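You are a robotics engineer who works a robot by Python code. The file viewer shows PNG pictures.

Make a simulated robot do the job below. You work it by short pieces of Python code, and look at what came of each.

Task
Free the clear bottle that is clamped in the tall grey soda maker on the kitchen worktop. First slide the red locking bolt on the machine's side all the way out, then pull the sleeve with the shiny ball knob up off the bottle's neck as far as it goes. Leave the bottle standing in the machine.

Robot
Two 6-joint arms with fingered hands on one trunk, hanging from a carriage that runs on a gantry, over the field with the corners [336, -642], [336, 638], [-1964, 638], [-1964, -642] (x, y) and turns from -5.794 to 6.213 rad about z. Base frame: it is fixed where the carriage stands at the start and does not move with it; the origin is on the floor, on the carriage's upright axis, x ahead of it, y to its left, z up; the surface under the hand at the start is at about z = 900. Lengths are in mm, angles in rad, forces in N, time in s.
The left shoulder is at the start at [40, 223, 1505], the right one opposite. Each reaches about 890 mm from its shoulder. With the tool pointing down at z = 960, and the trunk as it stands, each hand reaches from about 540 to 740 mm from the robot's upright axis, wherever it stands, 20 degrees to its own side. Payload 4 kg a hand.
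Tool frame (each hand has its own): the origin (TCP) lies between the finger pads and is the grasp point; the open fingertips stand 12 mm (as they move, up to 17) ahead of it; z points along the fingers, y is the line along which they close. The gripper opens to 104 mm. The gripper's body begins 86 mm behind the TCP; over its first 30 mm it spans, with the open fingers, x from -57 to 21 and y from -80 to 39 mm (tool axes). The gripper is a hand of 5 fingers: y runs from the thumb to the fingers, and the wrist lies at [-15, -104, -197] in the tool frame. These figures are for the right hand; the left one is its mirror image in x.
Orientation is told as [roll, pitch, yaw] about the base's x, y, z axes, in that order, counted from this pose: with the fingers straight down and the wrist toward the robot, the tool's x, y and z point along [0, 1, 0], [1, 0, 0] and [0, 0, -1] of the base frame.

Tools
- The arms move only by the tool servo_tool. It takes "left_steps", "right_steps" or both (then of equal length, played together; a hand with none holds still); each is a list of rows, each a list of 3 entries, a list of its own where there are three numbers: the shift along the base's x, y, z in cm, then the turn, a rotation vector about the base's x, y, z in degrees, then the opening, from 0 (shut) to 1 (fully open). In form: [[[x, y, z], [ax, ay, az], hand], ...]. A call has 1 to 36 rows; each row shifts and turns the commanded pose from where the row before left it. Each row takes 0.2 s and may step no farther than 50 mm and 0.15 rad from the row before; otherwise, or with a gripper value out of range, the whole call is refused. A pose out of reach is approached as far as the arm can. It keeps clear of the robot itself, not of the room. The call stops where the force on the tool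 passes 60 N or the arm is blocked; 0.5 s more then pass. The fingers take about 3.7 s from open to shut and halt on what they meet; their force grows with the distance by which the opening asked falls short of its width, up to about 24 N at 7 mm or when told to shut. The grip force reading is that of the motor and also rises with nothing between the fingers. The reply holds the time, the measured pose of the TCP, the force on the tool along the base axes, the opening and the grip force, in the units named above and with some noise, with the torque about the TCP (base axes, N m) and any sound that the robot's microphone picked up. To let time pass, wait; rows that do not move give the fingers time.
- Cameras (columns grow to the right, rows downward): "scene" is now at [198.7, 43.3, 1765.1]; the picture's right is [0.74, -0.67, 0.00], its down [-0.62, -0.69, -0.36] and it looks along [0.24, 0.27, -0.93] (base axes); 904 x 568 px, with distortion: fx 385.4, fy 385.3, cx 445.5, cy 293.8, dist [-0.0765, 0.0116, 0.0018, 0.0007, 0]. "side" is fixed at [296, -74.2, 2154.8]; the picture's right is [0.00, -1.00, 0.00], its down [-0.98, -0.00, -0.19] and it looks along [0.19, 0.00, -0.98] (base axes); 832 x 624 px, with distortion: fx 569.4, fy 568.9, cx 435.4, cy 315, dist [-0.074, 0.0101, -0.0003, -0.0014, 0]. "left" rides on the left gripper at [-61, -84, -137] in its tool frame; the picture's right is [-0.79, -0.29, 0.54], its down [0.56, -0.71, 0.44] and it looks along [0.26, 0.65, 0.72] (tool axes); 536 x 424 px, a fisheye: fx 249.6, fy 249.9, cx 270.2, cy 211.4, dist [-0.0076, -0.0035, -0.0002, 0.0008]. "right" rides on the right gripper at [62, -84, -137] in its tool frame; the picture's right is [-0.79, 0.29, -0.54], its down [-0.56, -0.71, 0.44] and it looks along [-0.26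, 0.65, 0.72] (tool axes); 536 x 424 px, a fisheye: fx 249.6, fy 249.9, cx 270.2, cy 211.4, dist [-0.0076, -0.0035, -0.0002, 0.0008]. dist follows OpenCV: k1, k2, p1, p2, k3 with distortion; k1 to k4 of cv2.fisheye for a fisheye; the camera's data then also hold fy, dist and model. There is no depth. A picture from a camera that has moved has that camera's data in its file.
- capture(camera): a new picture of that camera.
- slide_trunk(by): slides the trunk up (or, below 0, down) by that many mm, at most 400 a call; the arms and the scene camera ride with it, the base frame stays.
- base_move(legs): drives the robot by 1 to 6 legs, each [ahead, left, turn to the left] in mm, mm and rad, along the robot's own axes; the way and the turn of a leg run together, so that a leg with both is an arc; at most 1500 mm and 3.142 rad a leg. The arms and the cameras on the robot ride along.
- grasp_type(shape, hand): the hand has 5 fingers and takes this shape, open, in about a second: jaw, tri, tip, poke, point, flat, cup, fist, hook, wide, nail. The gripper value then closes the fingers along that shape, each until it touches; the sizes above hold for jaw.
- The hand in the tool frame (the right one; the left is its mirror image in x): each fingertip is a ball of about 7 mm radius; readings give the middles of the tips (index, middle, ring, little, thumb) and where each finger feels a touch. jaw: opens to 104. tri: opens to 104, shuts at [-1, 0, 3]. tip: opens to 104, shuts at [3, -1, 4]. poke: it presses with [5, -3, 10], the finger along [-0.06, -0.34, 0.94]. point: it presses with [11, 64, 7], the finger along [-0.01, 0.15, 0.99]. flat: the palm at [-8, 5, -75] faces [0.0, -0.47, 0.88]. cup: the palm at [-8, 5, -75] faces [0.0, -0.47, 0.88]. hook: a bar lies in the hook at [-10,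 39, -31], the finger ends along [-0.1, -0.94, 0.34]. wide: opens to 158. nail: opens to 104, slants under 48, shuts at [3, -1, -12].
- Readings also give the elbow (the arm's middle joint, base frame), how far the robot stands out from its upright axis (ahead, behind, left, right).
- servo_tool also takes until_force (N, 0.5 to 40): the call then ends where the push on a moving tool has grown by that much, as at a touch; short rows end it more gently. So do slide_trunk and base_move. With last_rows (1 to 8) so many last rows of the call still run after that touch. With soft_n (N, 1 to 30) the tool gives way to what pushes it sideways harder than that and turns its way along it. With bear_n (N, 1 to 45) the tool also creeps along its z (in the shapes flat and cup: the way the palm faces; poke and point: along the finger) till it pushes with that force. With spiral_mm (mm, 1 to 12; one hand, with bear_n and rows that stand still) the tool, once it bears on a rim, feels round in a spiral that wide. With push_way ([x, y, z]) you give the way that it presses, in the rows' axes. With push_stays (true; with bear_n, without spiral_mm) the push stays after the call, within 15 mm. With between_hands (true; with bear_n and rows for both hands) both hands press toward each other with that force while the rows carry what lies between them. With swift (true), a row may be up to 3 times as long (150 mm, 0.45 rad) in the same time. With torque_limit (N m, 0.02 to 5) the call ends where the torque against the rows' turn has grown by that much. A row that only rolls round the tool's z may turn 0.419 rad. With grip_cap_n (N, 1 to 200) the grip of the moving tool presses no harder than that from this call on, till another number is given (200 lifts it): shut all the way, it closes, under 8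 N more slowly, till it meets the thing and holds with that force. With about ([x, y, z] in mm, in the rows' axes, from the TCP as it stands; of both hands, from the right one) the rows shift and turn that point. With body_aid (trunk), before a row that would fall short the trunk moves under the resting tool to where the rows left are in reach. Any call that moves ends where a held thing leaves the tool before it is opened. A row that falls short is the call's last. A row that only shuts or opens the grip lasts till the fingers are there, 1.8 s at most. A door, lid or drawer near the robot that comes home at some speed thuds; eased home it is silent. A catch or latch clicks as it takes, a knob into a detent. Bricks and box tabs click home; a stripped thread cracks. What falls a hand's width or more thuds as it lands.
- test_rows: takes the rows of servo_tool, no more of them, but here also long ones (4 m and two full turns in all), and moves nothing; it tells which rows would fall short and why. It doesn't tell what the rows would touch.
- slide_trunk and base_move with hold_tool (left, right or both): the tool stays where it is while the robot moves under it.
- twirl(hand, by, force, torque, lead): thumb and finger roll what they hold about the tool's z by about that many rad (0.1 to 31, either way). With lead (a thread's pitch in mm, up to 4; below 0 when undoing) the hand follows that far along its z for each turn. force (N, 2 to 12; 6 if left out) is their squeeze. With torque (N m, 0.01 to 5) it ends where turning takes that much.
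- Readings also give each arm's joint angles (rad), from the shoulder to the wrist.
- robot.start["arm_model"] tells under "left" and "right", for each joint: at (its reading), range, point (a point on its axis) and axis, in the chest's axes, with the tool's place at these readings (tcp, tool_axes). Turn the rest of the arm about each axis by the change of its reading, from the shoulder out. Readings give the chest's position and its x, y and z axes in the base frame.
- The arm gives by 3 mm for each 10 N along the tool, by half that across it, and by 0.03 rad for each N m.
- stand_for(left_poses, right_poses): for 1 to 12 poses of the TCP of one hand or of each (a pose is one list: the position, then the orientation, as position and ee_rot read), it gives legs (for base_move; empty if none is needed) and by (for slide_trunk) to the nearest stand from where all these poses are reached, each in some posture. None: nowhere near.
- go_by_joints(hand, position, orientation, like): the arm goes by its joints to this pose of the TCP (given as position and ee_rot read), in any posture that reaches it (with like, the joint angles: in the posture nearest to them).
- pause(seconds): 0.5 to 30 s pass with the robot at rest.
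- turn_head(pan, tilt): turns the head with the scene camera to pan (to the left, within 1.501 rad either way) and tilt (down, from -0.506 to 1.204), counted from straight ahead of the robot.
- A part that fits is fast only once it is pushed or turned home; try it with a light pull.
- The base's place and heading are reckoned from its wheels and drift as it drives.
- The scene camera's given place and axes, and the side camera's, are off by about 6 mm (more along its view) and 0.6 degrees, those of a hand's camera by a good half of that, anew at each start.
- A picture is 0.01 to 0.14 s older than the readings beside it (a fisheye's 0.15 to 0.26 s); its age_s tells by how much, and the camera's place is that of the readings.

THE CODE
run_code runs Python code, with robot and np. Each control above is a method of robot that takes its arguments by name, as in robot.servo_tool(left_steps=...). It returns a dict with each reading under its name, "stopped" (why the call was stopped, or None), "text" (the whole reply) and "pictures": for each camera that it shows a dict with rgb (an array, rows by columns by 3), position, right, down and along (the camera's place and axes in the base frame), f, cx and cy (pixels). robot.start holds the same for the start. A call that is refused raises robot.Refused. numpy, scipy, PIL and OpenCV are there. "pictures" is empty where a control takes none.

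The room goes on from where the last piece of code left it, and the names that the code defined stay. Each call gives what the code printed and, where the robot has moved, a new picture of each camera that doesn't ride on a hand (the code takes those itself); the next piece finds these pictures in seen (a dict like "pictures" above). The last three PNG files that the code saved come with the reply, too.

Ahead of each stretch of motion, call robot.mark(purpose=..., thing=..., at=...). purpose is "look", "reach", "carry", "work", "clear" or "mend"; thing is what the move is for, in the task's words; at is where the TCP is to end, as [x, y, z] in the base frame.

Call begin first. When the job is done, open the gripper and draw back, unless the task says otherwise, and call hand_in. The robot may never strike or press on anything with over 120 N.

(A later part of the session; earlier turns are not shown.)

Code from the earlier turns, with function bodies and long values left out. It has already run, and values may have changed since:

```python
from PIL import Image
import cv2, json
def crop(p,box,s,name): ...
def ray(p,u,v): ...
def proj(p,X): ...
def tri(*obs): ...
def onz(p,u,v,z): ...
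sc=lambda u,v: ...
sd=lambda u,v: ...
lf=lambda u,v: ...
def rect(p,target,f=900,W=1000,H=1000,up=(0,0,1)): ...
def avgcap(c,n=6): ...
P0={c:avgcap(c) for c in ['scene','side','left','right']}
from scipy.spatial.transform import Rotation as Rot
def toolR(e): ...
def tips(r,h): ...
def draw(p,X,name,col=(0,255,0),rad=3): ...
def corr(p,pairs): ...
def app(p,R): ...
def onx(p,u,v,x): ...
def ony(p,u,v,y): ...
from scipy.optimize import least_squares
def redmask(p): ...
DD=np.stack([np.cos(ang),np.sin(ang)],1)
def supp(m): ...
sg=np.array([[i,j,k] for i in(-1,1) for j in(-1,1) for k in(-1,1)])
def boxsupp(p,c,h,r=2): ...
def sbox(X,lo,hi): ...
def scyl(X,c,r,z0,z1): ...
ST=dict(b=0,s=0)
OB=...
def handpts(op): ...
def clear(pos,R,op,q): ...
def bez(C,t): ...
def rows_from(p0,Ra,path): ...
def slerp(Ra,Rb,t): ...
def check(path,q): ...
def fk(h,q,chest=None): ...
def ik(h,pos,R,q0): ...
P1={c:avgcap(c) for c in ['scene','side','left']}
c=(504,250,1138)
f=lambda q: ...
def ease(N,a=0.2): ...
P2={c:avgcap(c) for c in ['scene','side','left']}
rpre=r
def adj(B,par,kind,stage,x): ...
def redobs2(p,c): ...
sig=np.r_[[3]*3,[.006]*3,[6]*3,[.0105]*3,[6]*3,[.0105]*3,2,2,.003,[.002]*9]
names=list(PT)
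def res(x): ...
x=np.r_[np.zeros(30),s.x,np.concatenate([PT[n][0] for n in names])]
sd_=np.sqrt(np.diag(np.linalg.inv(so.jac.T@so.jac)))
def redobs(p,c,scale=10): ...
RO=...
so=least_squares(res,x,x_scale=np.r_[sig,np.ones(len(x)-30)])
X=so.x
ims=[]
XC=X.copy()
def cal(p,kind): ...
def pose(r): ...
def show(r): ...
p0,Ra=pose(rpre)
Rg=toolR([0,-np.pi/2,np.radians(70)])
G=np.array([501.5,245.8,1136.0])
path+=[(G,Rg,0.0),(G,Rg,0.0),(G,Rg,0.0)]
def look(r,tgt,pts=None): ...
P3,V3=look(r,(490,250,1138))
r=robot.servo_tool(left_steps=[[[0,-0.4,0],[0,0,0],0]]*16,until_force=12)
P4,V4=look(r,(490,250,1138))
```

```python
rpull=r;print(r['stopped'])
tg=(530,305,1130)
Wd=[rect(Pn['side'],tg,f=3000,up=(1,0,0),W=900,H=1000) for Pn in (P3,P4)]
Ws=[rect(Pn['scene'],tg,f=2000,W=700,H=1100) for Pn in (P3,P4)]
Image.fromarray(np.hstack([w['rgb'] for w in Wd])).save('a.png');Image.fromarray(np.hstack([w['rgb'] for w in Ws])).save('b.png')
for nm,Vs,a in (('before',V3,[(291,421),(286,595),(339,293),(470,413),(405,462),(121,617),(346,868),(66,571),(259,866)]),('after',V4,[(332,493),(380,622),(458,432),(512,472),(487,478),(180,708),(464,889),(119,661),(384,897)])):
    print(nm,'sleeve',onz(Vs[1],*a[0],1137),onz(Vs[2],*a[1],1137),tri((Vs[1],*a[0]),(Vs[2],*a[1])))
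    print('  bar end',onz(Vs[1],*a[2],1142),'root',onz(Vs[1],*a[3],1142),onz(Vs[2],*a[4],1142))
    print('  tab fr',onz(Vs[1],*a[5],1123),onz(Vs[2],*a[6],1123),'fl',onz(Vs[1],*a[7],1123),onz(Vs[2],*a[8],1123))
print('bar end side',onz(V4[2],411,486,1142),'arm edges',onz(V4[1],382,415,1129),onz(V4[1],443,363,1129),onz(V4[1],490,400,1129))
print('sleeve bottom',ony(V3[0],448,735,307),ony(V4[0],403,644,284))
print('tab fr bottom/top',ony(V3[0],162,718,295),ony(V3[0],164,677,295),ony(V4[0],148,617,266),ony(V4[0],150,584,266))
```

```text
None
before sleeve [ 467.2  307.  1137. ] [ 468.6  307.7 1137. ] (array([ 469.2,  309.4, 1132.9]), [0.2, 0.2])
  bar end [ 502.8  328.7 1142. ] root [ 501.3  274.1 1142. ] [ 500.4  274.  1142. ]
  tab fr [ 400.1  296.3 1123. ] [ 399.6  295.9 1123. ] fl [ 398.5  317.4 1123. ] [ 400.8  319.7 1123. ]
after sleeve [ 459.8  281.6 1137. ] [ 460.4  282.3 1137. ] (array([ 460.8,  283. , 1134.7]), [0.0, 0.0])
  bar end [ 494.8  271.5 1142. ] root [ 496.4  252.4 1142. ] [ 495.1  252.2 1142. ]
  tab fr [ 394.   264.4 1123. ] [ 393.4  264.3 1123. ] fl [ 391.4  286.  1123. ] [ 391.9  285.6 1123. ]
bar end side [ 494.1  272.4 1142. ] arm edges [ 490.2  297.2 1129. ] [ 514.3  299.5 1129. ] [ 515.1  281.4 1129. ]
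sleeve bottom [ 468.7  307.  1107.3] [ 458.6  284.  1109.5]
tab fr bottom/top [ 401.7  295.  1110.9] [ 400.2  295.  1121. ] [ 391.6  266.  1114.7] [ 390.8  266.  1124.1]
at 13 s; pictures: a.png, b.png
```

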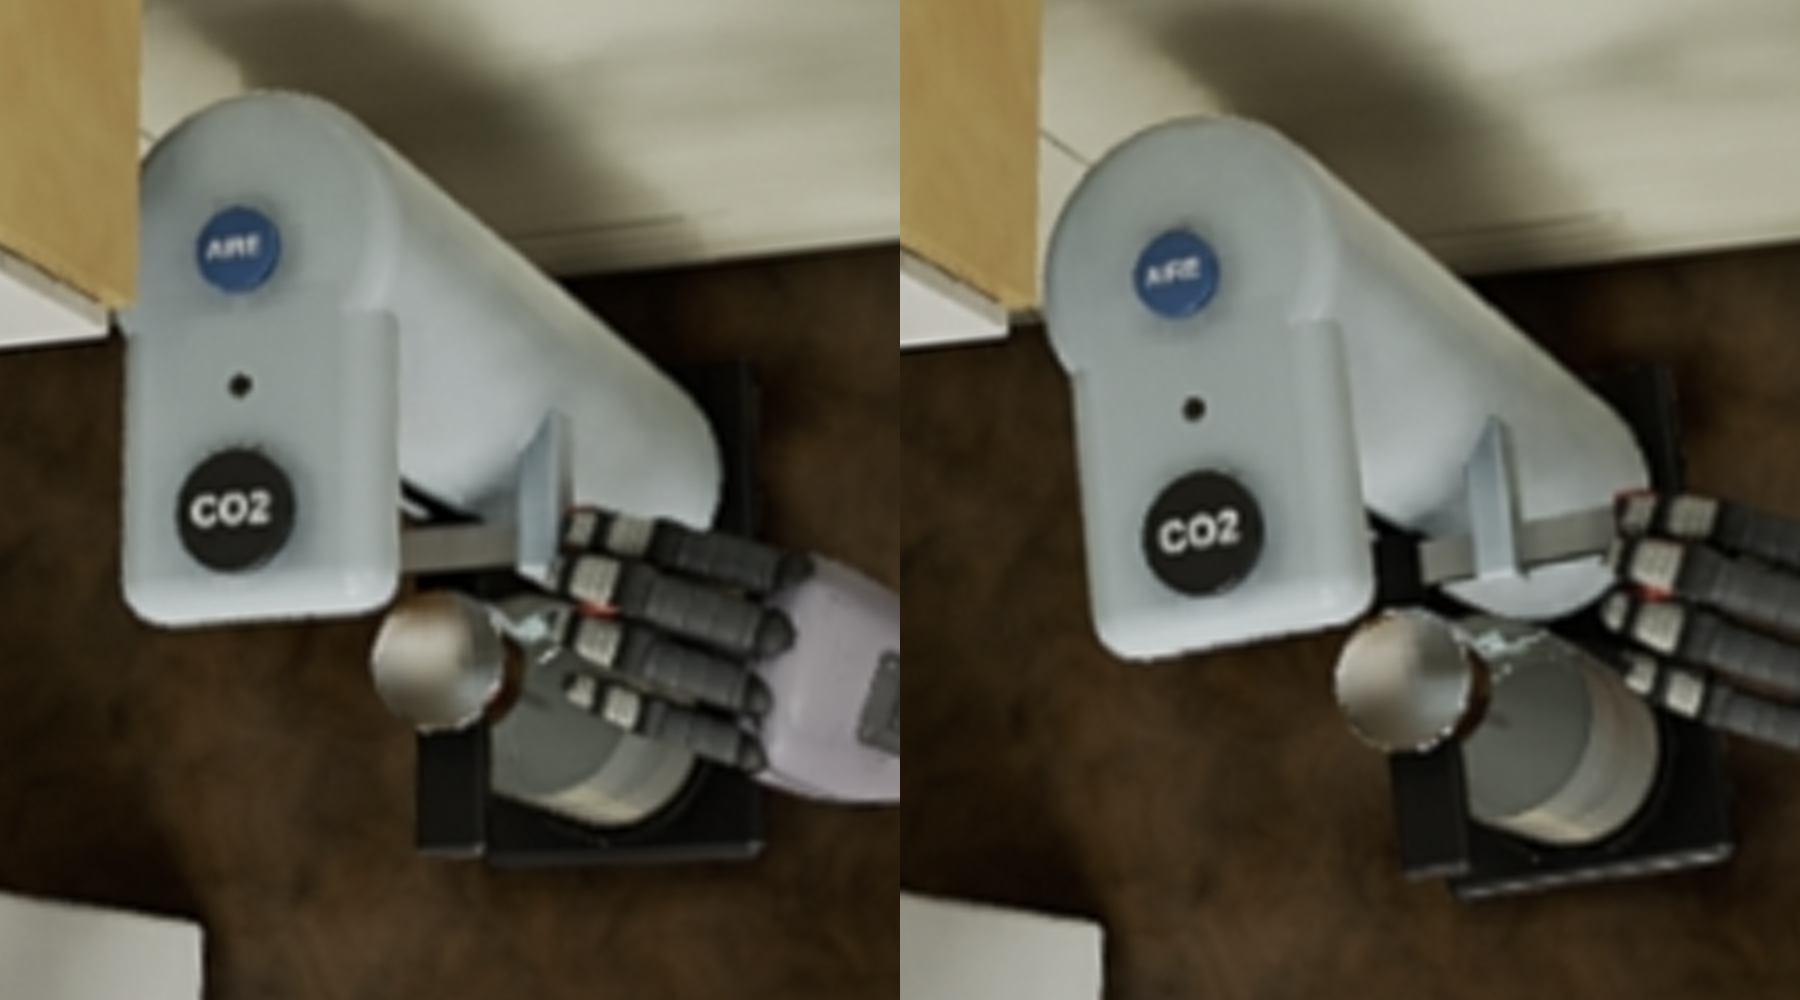

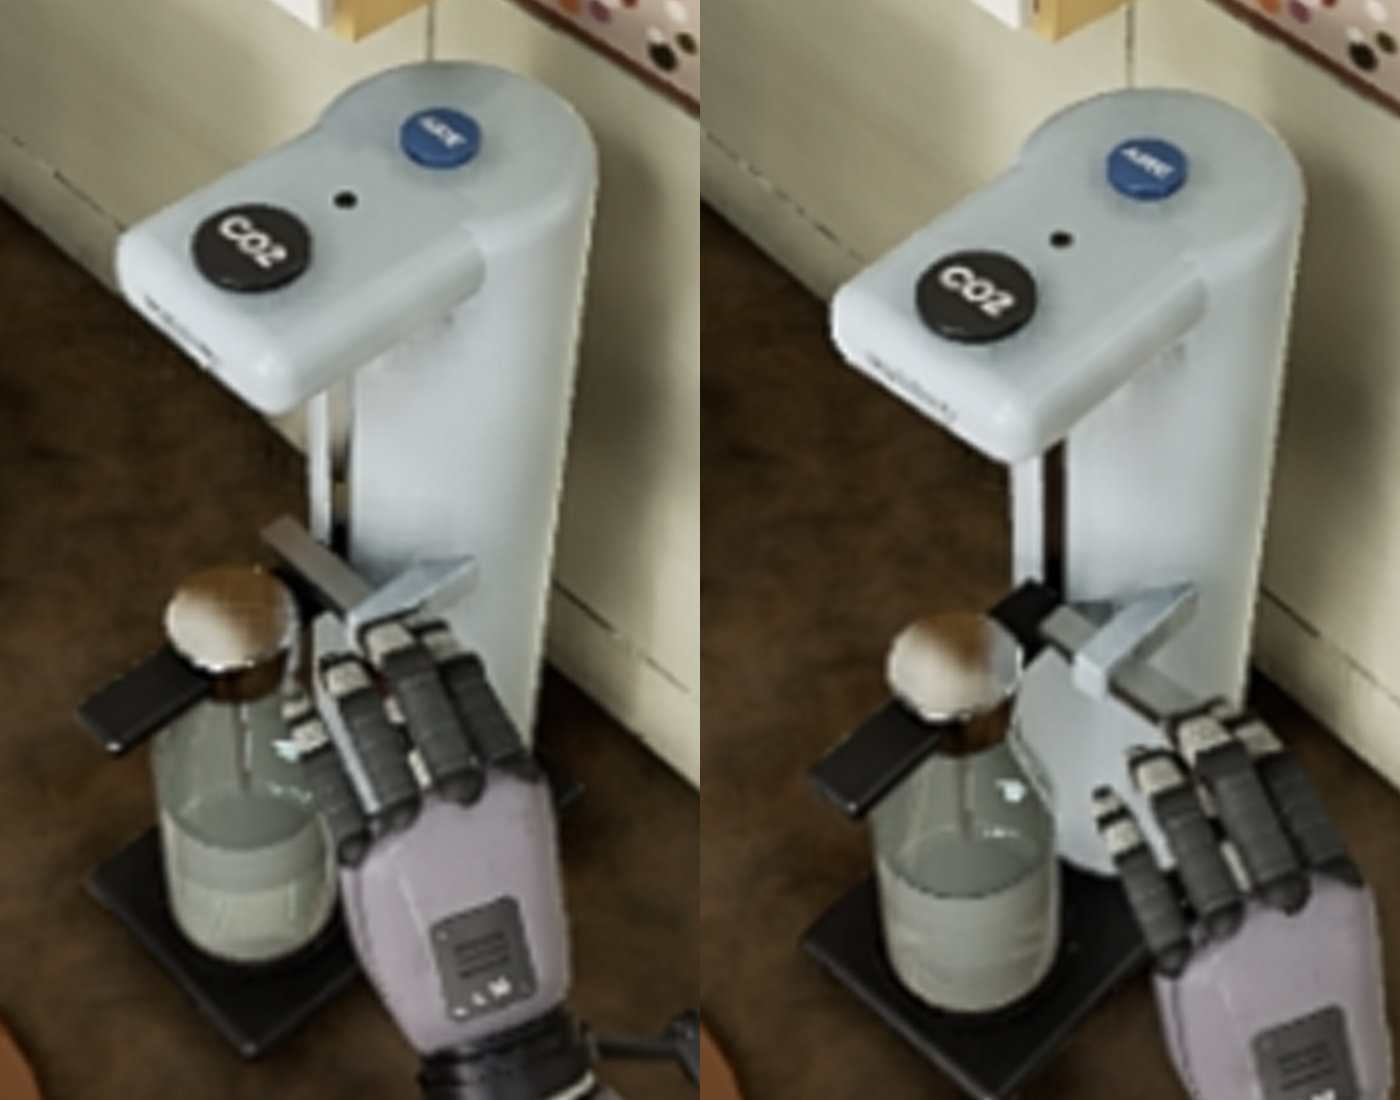

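```python
MP=[ # z, side before/after, scene before/after
 (1319,(235,509),(302,531),(252,245),(276,294)),
 (1316,(240,385),(294,409),(345,200),(361,240)),
 (1320,(238,249),(276,273),(440,138),(447,169)),
 (1137,(438,660),(503,680),(229,618),(254,665)),
 (915,(757,848),(827,849),(250,1050),None),
 (915,(748,363),(765,367),None,None),
 (915,None,None,(84,880),(103,938)),
 (1145,(559,410),(594,416),(476,558),(496,585)),
 (1123,(479,851),(562,867),(114,747),(150,812))]
M3=[];OBS=[]
for z,d0,d1,s0,s1 in MP:
    if d0 and d1: M3.append(onz(Wd[0],*d0,z));OBS.append((Wd[1],d1))
    if s0 and s1: M3.append(onz(Ws[0],*s0,z));OBS.append((Ws[1],s1))
for a,b,y in [((448,735),(403,644),307),((162,718),(148,617),295),((838,487),(756,467),260),((858,572),(763,540),260)]:
    M3.append(ony(V3[0],*a,y));OBS.append((V4[0],b))
C0=np.array([525,307,900.])
def mres(x):
    Rr=Rot.from_rotvec(x[3:],degrees=True);o=[]
    for m,(w,uv) in zip(M3,OBS):
        Y=Rr.apply(m-C0)+C0+x[:3];o.append((proj(w,Y)[0]-uv)/w['f']*np.linalg.norm(Y-w['position']))
    return np.concatenate(o)
sm=least_squares(mres,np.zeros(6));print(sm.x.round(2),sm.fun.round(1))
Rr=Rot.from_rotvec(sm.x[3:],degrees=True)
for cpt in ([420,247,900],[420,367,900],[633,247,900],[633,367,900]): print(cpt,(Rr.apply(np.array(cpt)-C0)+C0+sm.x[:3]).round(1))
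```

```text
[-8.440e+00 -1.929e+01  1.180e+00  1.000e-02 -1.500e-01  6.180e+00] [ 0.   0.5  0.  -0.8 -0.3 -0.   0.2 -0.9  0.3  0.1  0.4 -0.8 -0.1 -0.1
 -0.2  0.8 -0.  -0.3 -0.3 -0.5 -1.9  1.1  1.8  0.   0.  -0.4  0.7  0.2
  0.7 -0.6  0.9  0.6  0.9  2.1 -1.2 -0.7 -0.4 -0.9]
[420, 247, 900] [418.6 216.8 900.9]
[420, 367, 900] [405.7 336.1 900.9]
[633, 247, 900] [630.4 239.7 901.5]
[633, 367, 900] [617.5 359.  901.5]
at 13 s; pictures: none, as the robot has not moved
```

```python
MR=Rot.from_rotvec([0,0,6.2],degrees=True);Mt=np.array([-8.4,-19.3,0])
OB0=dict(OB)
for k in ['bottle','sleeve','tab','base','col','head','brk','red']:
    OB[k]=(lambda f:(lambda X:f(MR.inv().apply(X-C0-Mt)+C0)))(OB0[k])
ST['b']=35
print('head front',onz(Wd[1],235,657,1300),onz(Wd[1],455,625,1300),onz(Wd[1],455,625,1280))
p0=G+[0,-64,0];Ra=Rg.copy()
Rt=toolR([0,-np.pi/2,np.radians(65)]);GT=np.array([409,273.5,1117.]);PT_=GT-30*Rt[:,2]
path=[(p0,Ra,0.42)]+[(bez([p0,p0+[-45,-3,-2],PT_-45*Rt[:,2],PT_],t),slerp(Ra,Rt,t),0.42) for t in ease(9,0.25)]
check(path,rpull['left_joint angles'])
rows=rows_from(p0,Ra,path);print(robot.test_rows(left_steps=rows)['text'])
robot.mark(purpose="clear",thing="red locking bolt",at=p0.tolist())
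r=robot.servo_tool(left_steps=rows[:1]);show(r)
if r['left_opening']>35 and not r['stopped']:
    robot.mark(purpose="reach",thing="sleeve with the shiny ball knob",at=GT.tolist())
    r=robot.servo_tool(left_steps=rows[1:]);show(r)
P5,V5=look(r,(450,260,1125))
```

```text
head front [ 445.7  315.3 1300. ] [ 451.6  241.2 1300. ] [ 455.2  248.5 1280. ]
[ 502.  182. 1136.] 0.42 [ 0.33 -0.09  0.    0.64 -2.34 -1.74  2.2 ] 0.0 [('red', 7), ('gr', 16), ('brk', 44)]
[ 494.  182. 1136.] 0.42 [ 0.29 -0.09  0.    0.69 -2.35 -1.72  2.19] 0.0 [('red', 7), ('gr', 23), ('brk', 45)]
[ 478.  183. 1134.] 0.42 [ 0.22 -0.09  0.    0.79 -2.36 -1.69  2.18] 0.0 [('red', 5), ('gr', 41), ('tbl', 49)]
[ 456.  187. 1131.] 0.42 [ 0.14 -0.08  0.    0.89 -2.37 -1.67  2.18] 0.0 [('red', 18), ('tbl', 47), ('brk', 55)]
[ 435.  193. 1128.] 0.42 [ 0.07 -0.07  0.    0.97 -2.37 -1.64  2.19] 0.0 [('red', 37), ('tbl', 43), ('bottle', 52)]
[ 416.  203. 1124.] 0.42 [ 0.01 -0.05  0.    1.03 -2.36 -1.63  2.2 ] 0.0 [('tbl', 39), ('tab', 46), ('bottle', 49)]
[ 402.  214. 1121.] 0.42 [-0.04 -0.03  0.    1.08 -2.34 -1.61  2.22] 0.0 [('tab', 36), ('tbl', 36), ('bottle', 47)]
[ 394.  228. 1118.] 0.42 [-0.07  0.    0.    1.1  -2.32 -1.6   2.24] 0.0 [('tab', 24), ('tbl', 34), ('bottle', 42)]
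[ 394.  240. 1117.] 0.42 [-0.07  0.03  0.    1.1  -2.3  -1.59  2.26] 0.0 [('tab', 15), ('tbl', 33), ('bottle', 36)]
[ 396.  246. 1117.] 0.42 [-0.07  0.04  0.    1.09 -2.29 -1.58  2.27] 0.0 [('tab', 11), ('bottle', 31), ('tbl', 32)]
every row is in reach
left fingertips at the last pose, as now bent (base frame): [[404.0, 249.0, 1130.0], [388.0, 255.0, 1131.0], [371.0, 258.0, 1124.0], [350.0, 255.0, 1125.0], [397.0, 250.0, 1097.0]]
time_s: 16.4
left_position: [502.5, 185.3, 1133.9]
left_ee_rot: [-1.093, -1.567, 2.321]
left_force: [-0.5, 0.5, -0.1]
left_mean force: [0.07, 0.1, -0.25]
left_moment: [0.02, 0.02, 0.03]
left_opening: 43.3
left_grasp_force: 0.1
left_shape: jaw
left_fingertips: [[-7.9, 29.4, 3.9], [10.2, 29.2, 3.8], [28.3, 28.5, 0.2], [49.0, 29.4, -12.2], [-0.3, -30.0, 3.2]]
left_joint angles: [0.339, -0.079, 0.0, 0.621, -2.33, -1.745, 2.21]
left_elbow: [159.7, 66.0, 1194.2]
left joints allow a turn about the tool's z of: [1.745, -0.349]
robot x, y, heading: [-17.9, -129.9, 0.004]
chest position: [-20.3, -128.5, 1504.4]
time_s: 18.6
left_position: [396.8, 248.3, 1115.3]
left_ee_rot: [-0.6, -1.562, 1.74]
left_force: [-0.7, -0.5, 0.1]
left_moment: [-0.04, 0.03, 0.03]
left_opening: 43.3
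left_grasp_force: 0.0
left_shape: jaw
left_fingertips: [[-7.9, 29.4, 3.9], [10.2, 29.2, 3.8], [28.3, 28.5, 0.2], [49.0, 29.4, -12.2], [-0.3, -30.0, 3.2]]
left_joint angles: [-0.065, 0.044, 0.0, 1.087, -2.285, -1.583, 2.269]
left_elbow: [26.7, 111.9, 1160.2]
left joints allow a turn about the tool's z of: [1.571, -0.873]
robot x, y, heading: [-17.9, -129.9, 0.004]
chest position: [-20.3, -128.5, 1504.4]
at 19 s; pictures: scene, side, a.png, b.png, c.png
```

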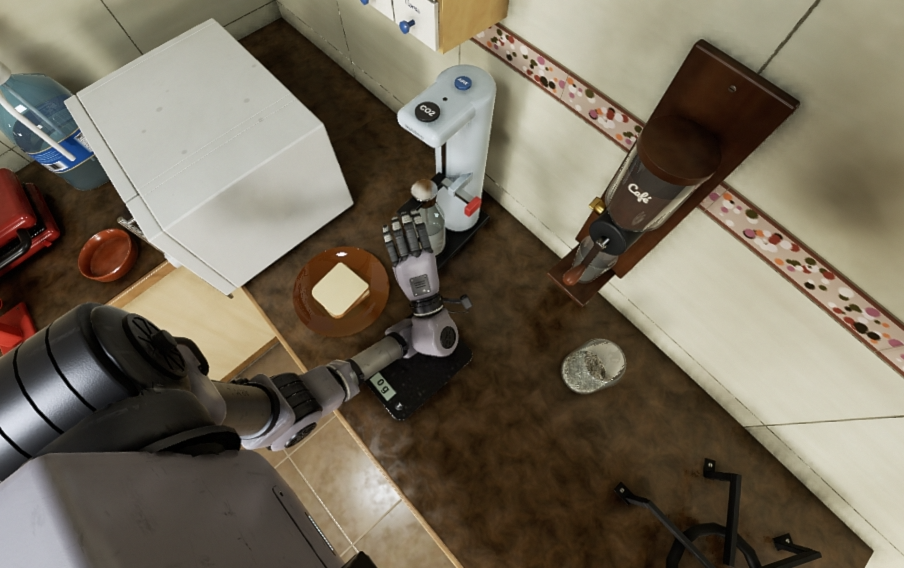

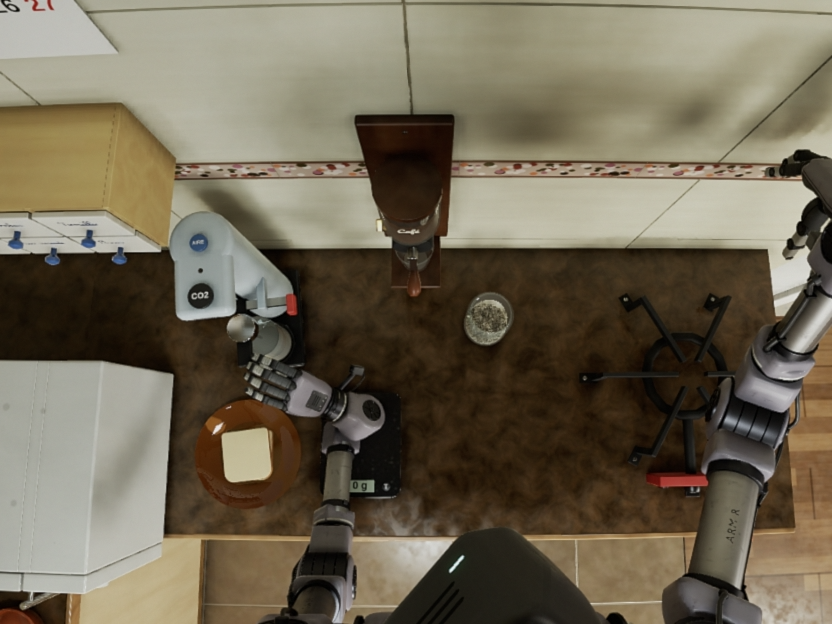

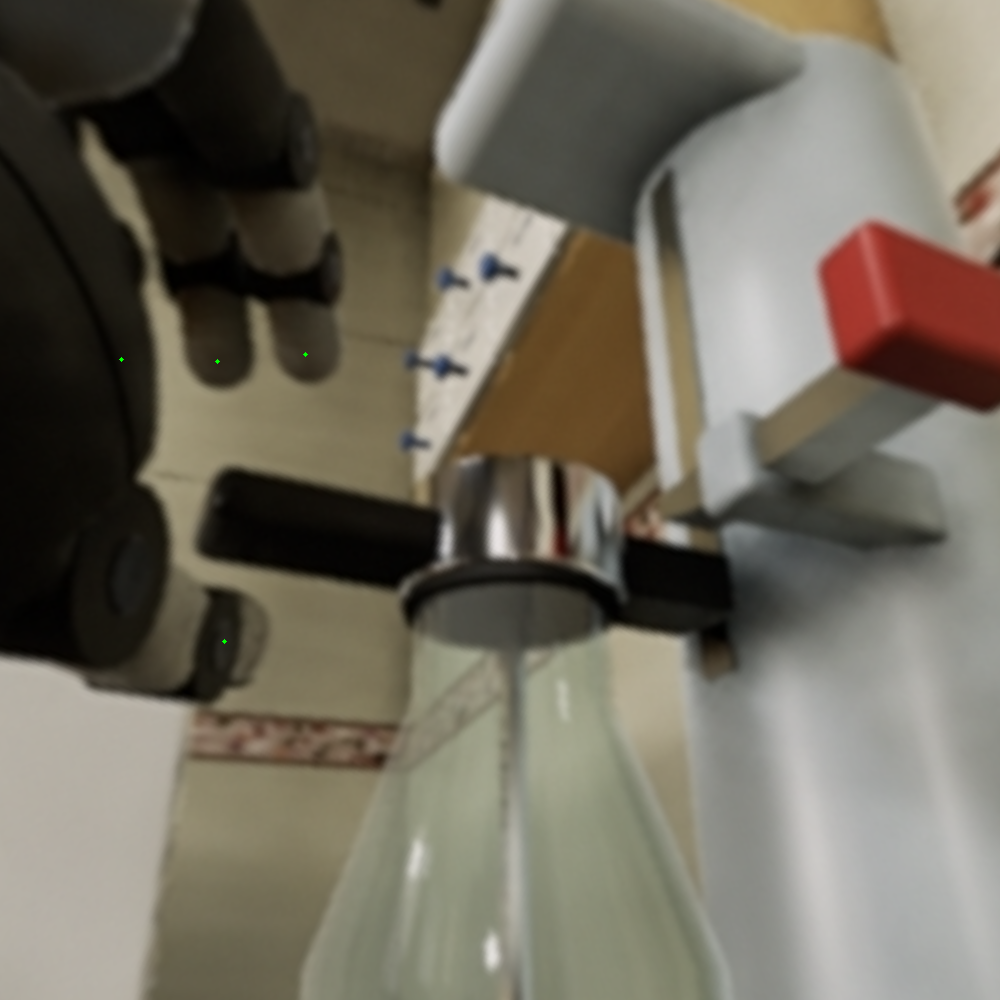

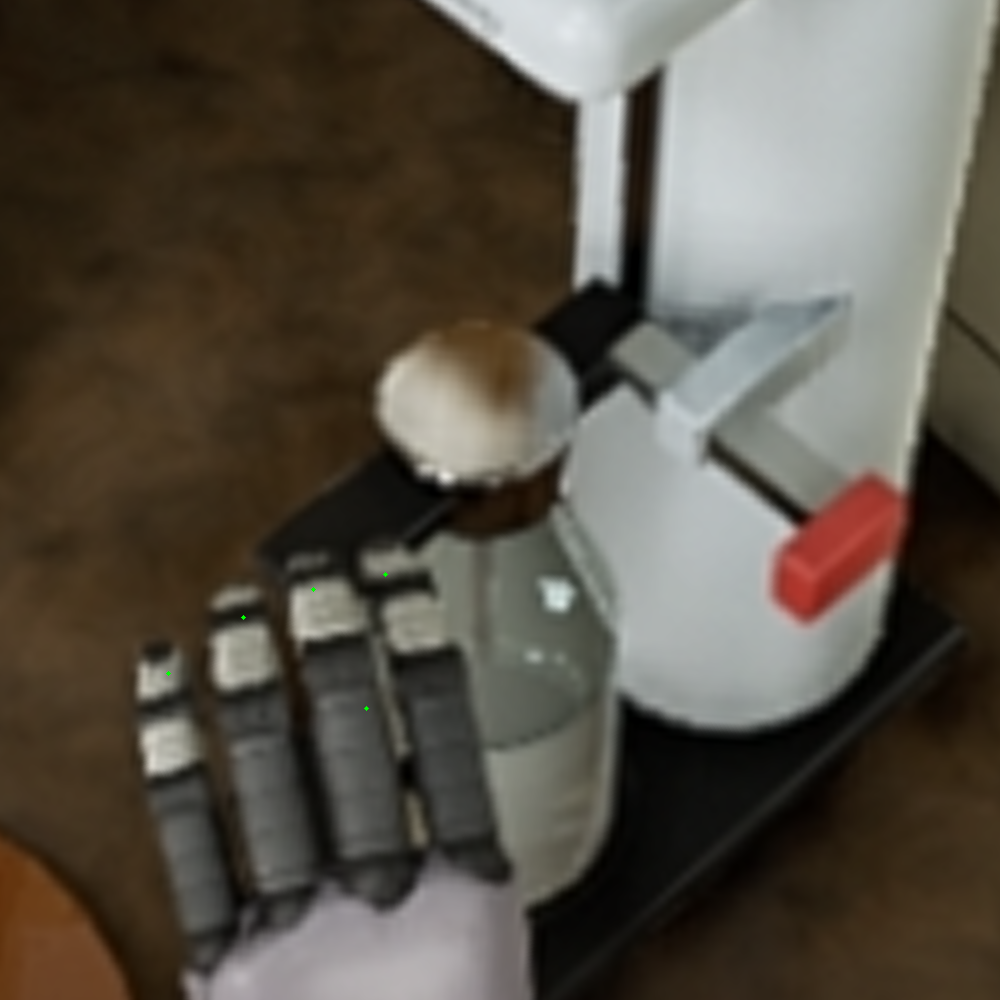

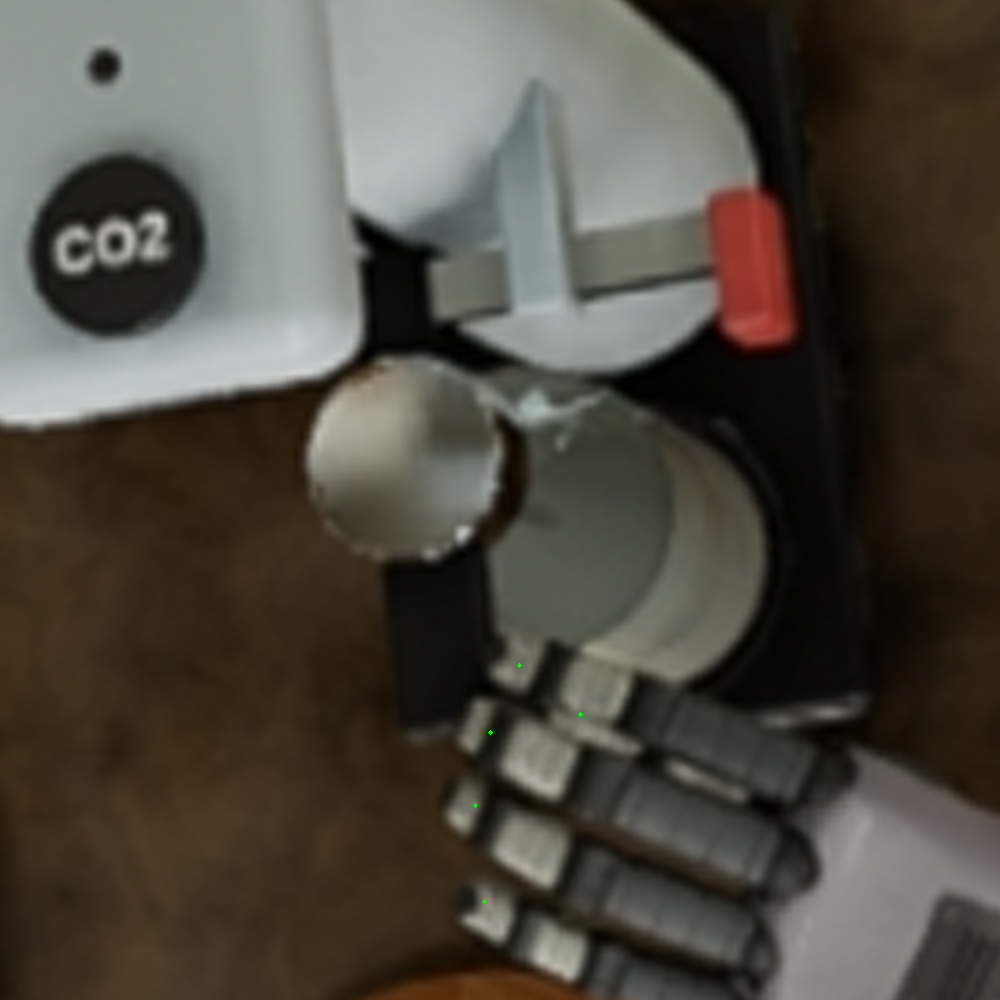

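```python
a=ony(V5[0],232,468,264.5);b=ony(V5[0],202,554,286.5);print(a,b,ony(V5[0],512,612,282))
print('head underside',ony(V5[0],450,178,320),ony(V5[0],548,5,245),'rail top',ony(V5[0],662,175,289))
print('bar',onz(V5[1],608,352,1142),onz(V5[1],660,392,1142))
zt=(a[2]+b[2])/2;print(zt);assert abs(zt-1117)<4
p0,Ra=pose(r);GT=np.array([409.5,273.5,zt])
path=[(p0+(GT-p0)*t,slerp(Ra,Rt,t),0.42-0.16*t) for t in (0.2,0.5,0.8,0.95,1)]+[(GT,Rt,0.0)]*3
robot.mark(purpose="reach",thing="sleeve with the shiny ball knob",at=GT.tolist())
r=robot.servo_tool(left_steps=rows_from(p0,Ra,path));show(r)
P6,V6=look(r,(450,270,1125))
```

```text
[ 395.2  264.5 1125.4] [ 391.6  286.5 1115.5] [ 460.2  282.  1108.9]
head underside [ 451.4  320.  1283. ] [ 459.1  245.  1275.2] rail top [ 517.2  289.  1274.9]
bar [ 493.8  270.6 1142. ] [ 496.3  252.3 1142. ]
1120.45
time_s: 21.6
left_position: [408.9, 272.5, 1120.1]
left_ee_rot: [2.661, -1.562, -1.531]
left_force: [-0.8, -0.3, -0.2]
left_mean force: [0.25, 0.13, 0.45]
left_moment: [0.08, 0.01, 0.02]
left_opening: 11.3
left_grasp_force: 23.9
left_shape: jaw
left_fingertips: [[-5.1, 11.4, 1.8], [9.5, 11.3, 4.4], [26.2, 8.3, -0.3], [44.6, 7.8, -11.0], [0.7, -10.9, 1.4]]
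left_touch: [[-6.2, 5.4, 1.8], [10.3, 6.0, 5.4], [21.8, 6.1, 2.6], -, [-0.3, -6.0, 0.8]]
left_joint angles: [-0.04, 0.098, 0.0, 1.07, -2.255, -1.559, 2.281]
left_elbow: [37.7, 126.6, 1162.2]
left joints allow a turn about the tool's z of: [1.571, -0.873]
robot x, y, heading: [-17.9, -130.0, 0.004]
chest position: [-20.4, -128.5, 1504.4]
at 22 s; pictures: scene, side, a.png, b.png, c.png
```

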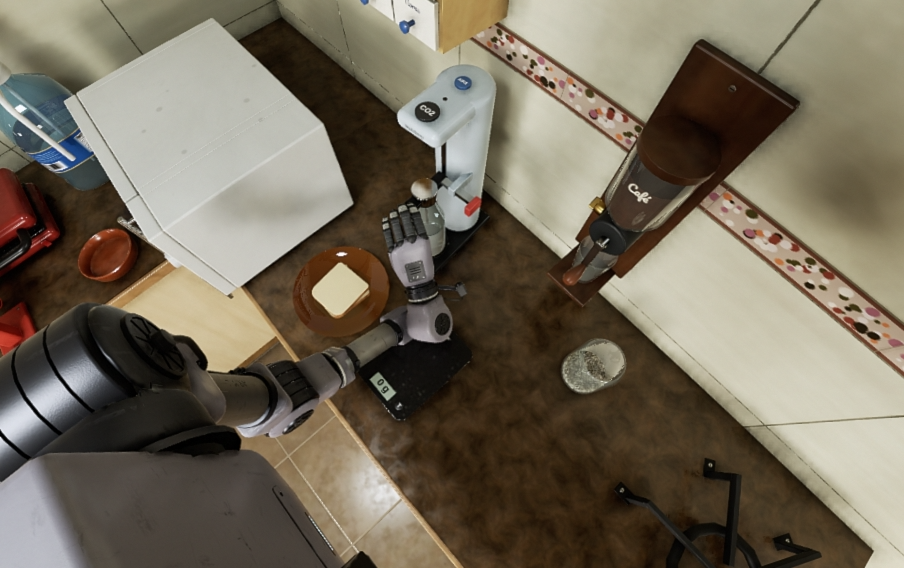

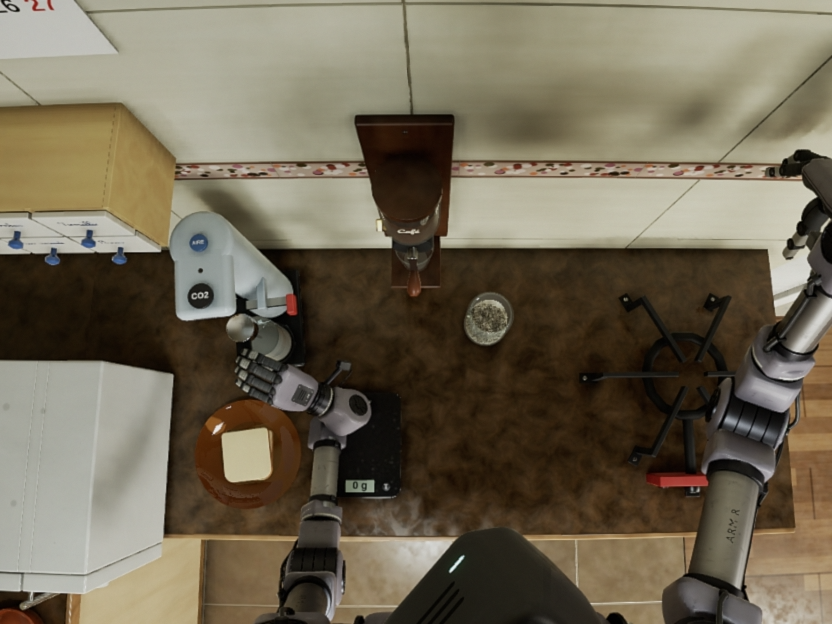

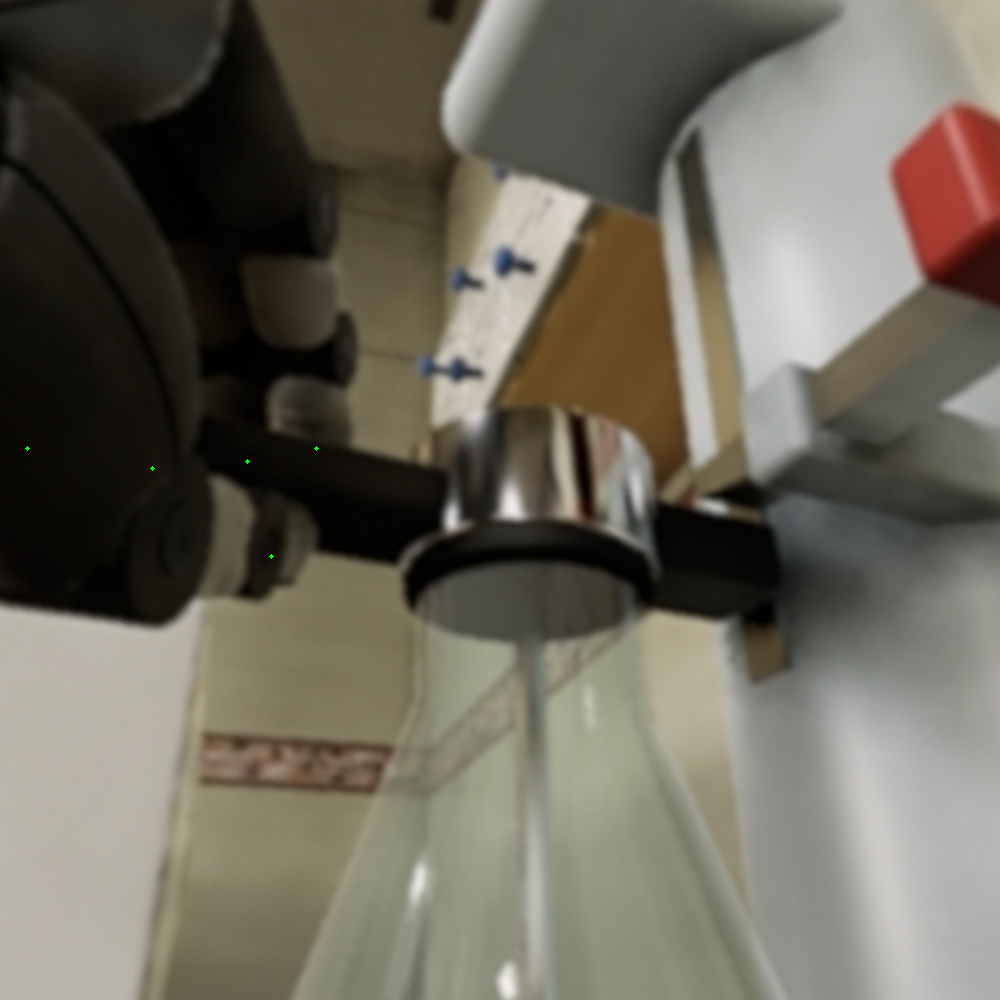

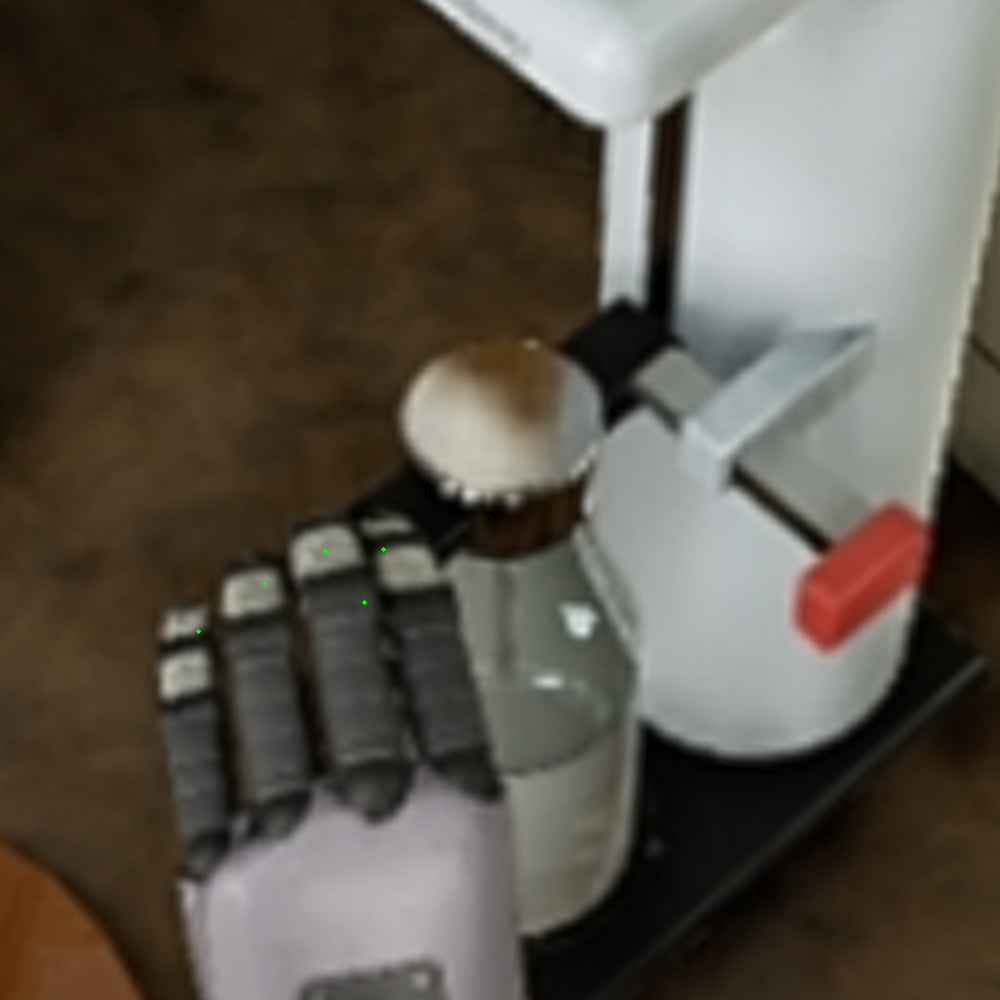

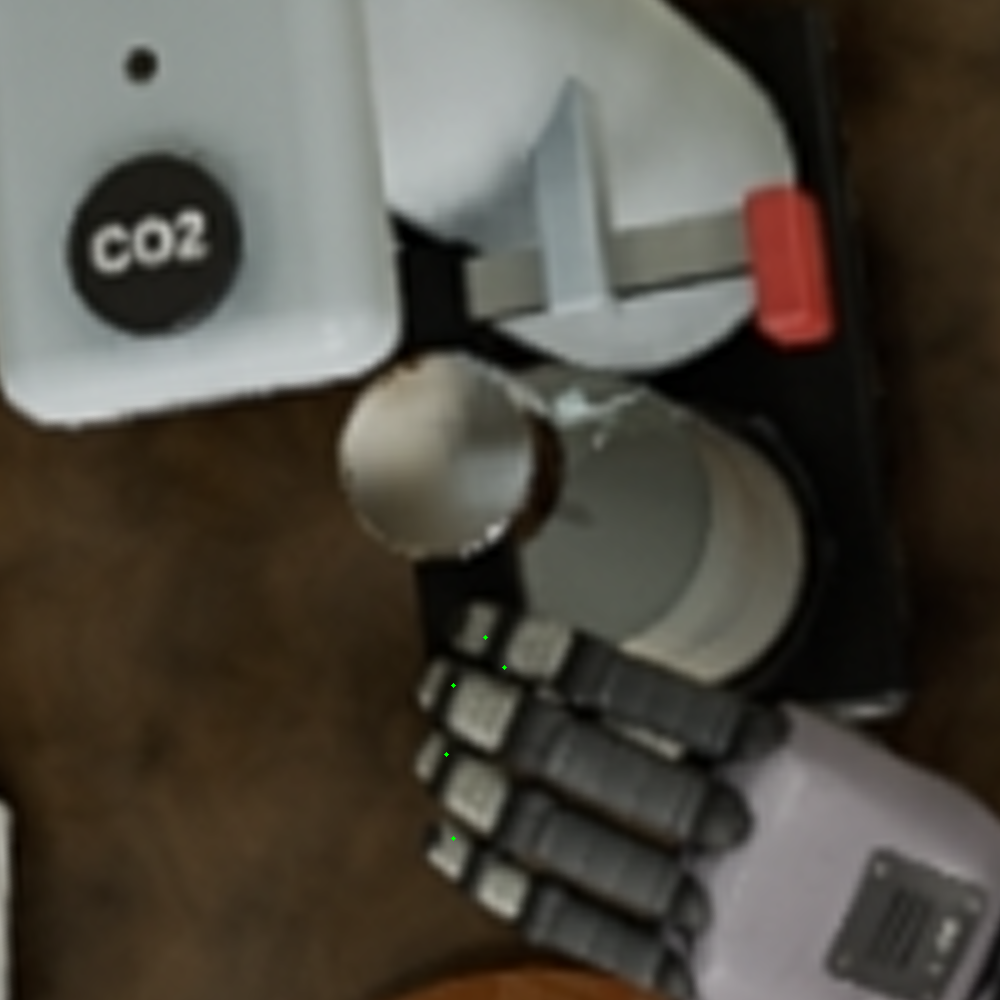

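```python
robot.mark(purpose="work",thing="sleeve with the shiny ball knob",at=[409,273,1250])
r=robot.servo_tool(left_steps=[[[0,0,0.5],[0,0,0],0]]*9,until_force=8);print(r['stopped']);show(r)
P7,V7=look(r,(450,270,1150))
```

```text
None
time_s: 23.9
left_position: [408.5, 271.9, 1167.4]
left_ee_rot: [2.456, -1.563, -1.324]
left_force: [2.4, -1.3, -3.9]
left_moment: [0.06, 0.04, 0.0]
left_opening: 10.1
left_grasp_force: 23.8
left_shape: jaw
left_fingertips: [[-6.1, 9.6, 1.5], [9.6, 9.7, 4.9], [27.5, 7.5, -0.3], [44.6, 7.8, -11.0], [0.7, -10.9, 1.4]]
left_touch: [[-6.7, 6.1, 1.8], [9.7, 6.2, 4.8], [22.2, 5.6, 2.4], -, [1.2, -5.3, 1.3]]
left_joint angles: [-0.099, 0.11, 0.0, 1.29, -2.232, -1.456, 2.154]
left_elbow: [15.3, 129.9, 1160.3]
left joints allow a turn about the tool's z of: [1.571, -1.047]
robot x, y, heading: [-17.9, -130.0, 0.004]
chest position: [-20.0, -128.6, 1505.8]
at 24 s; pictures: scene, side, a.png, b.png, c.png
```

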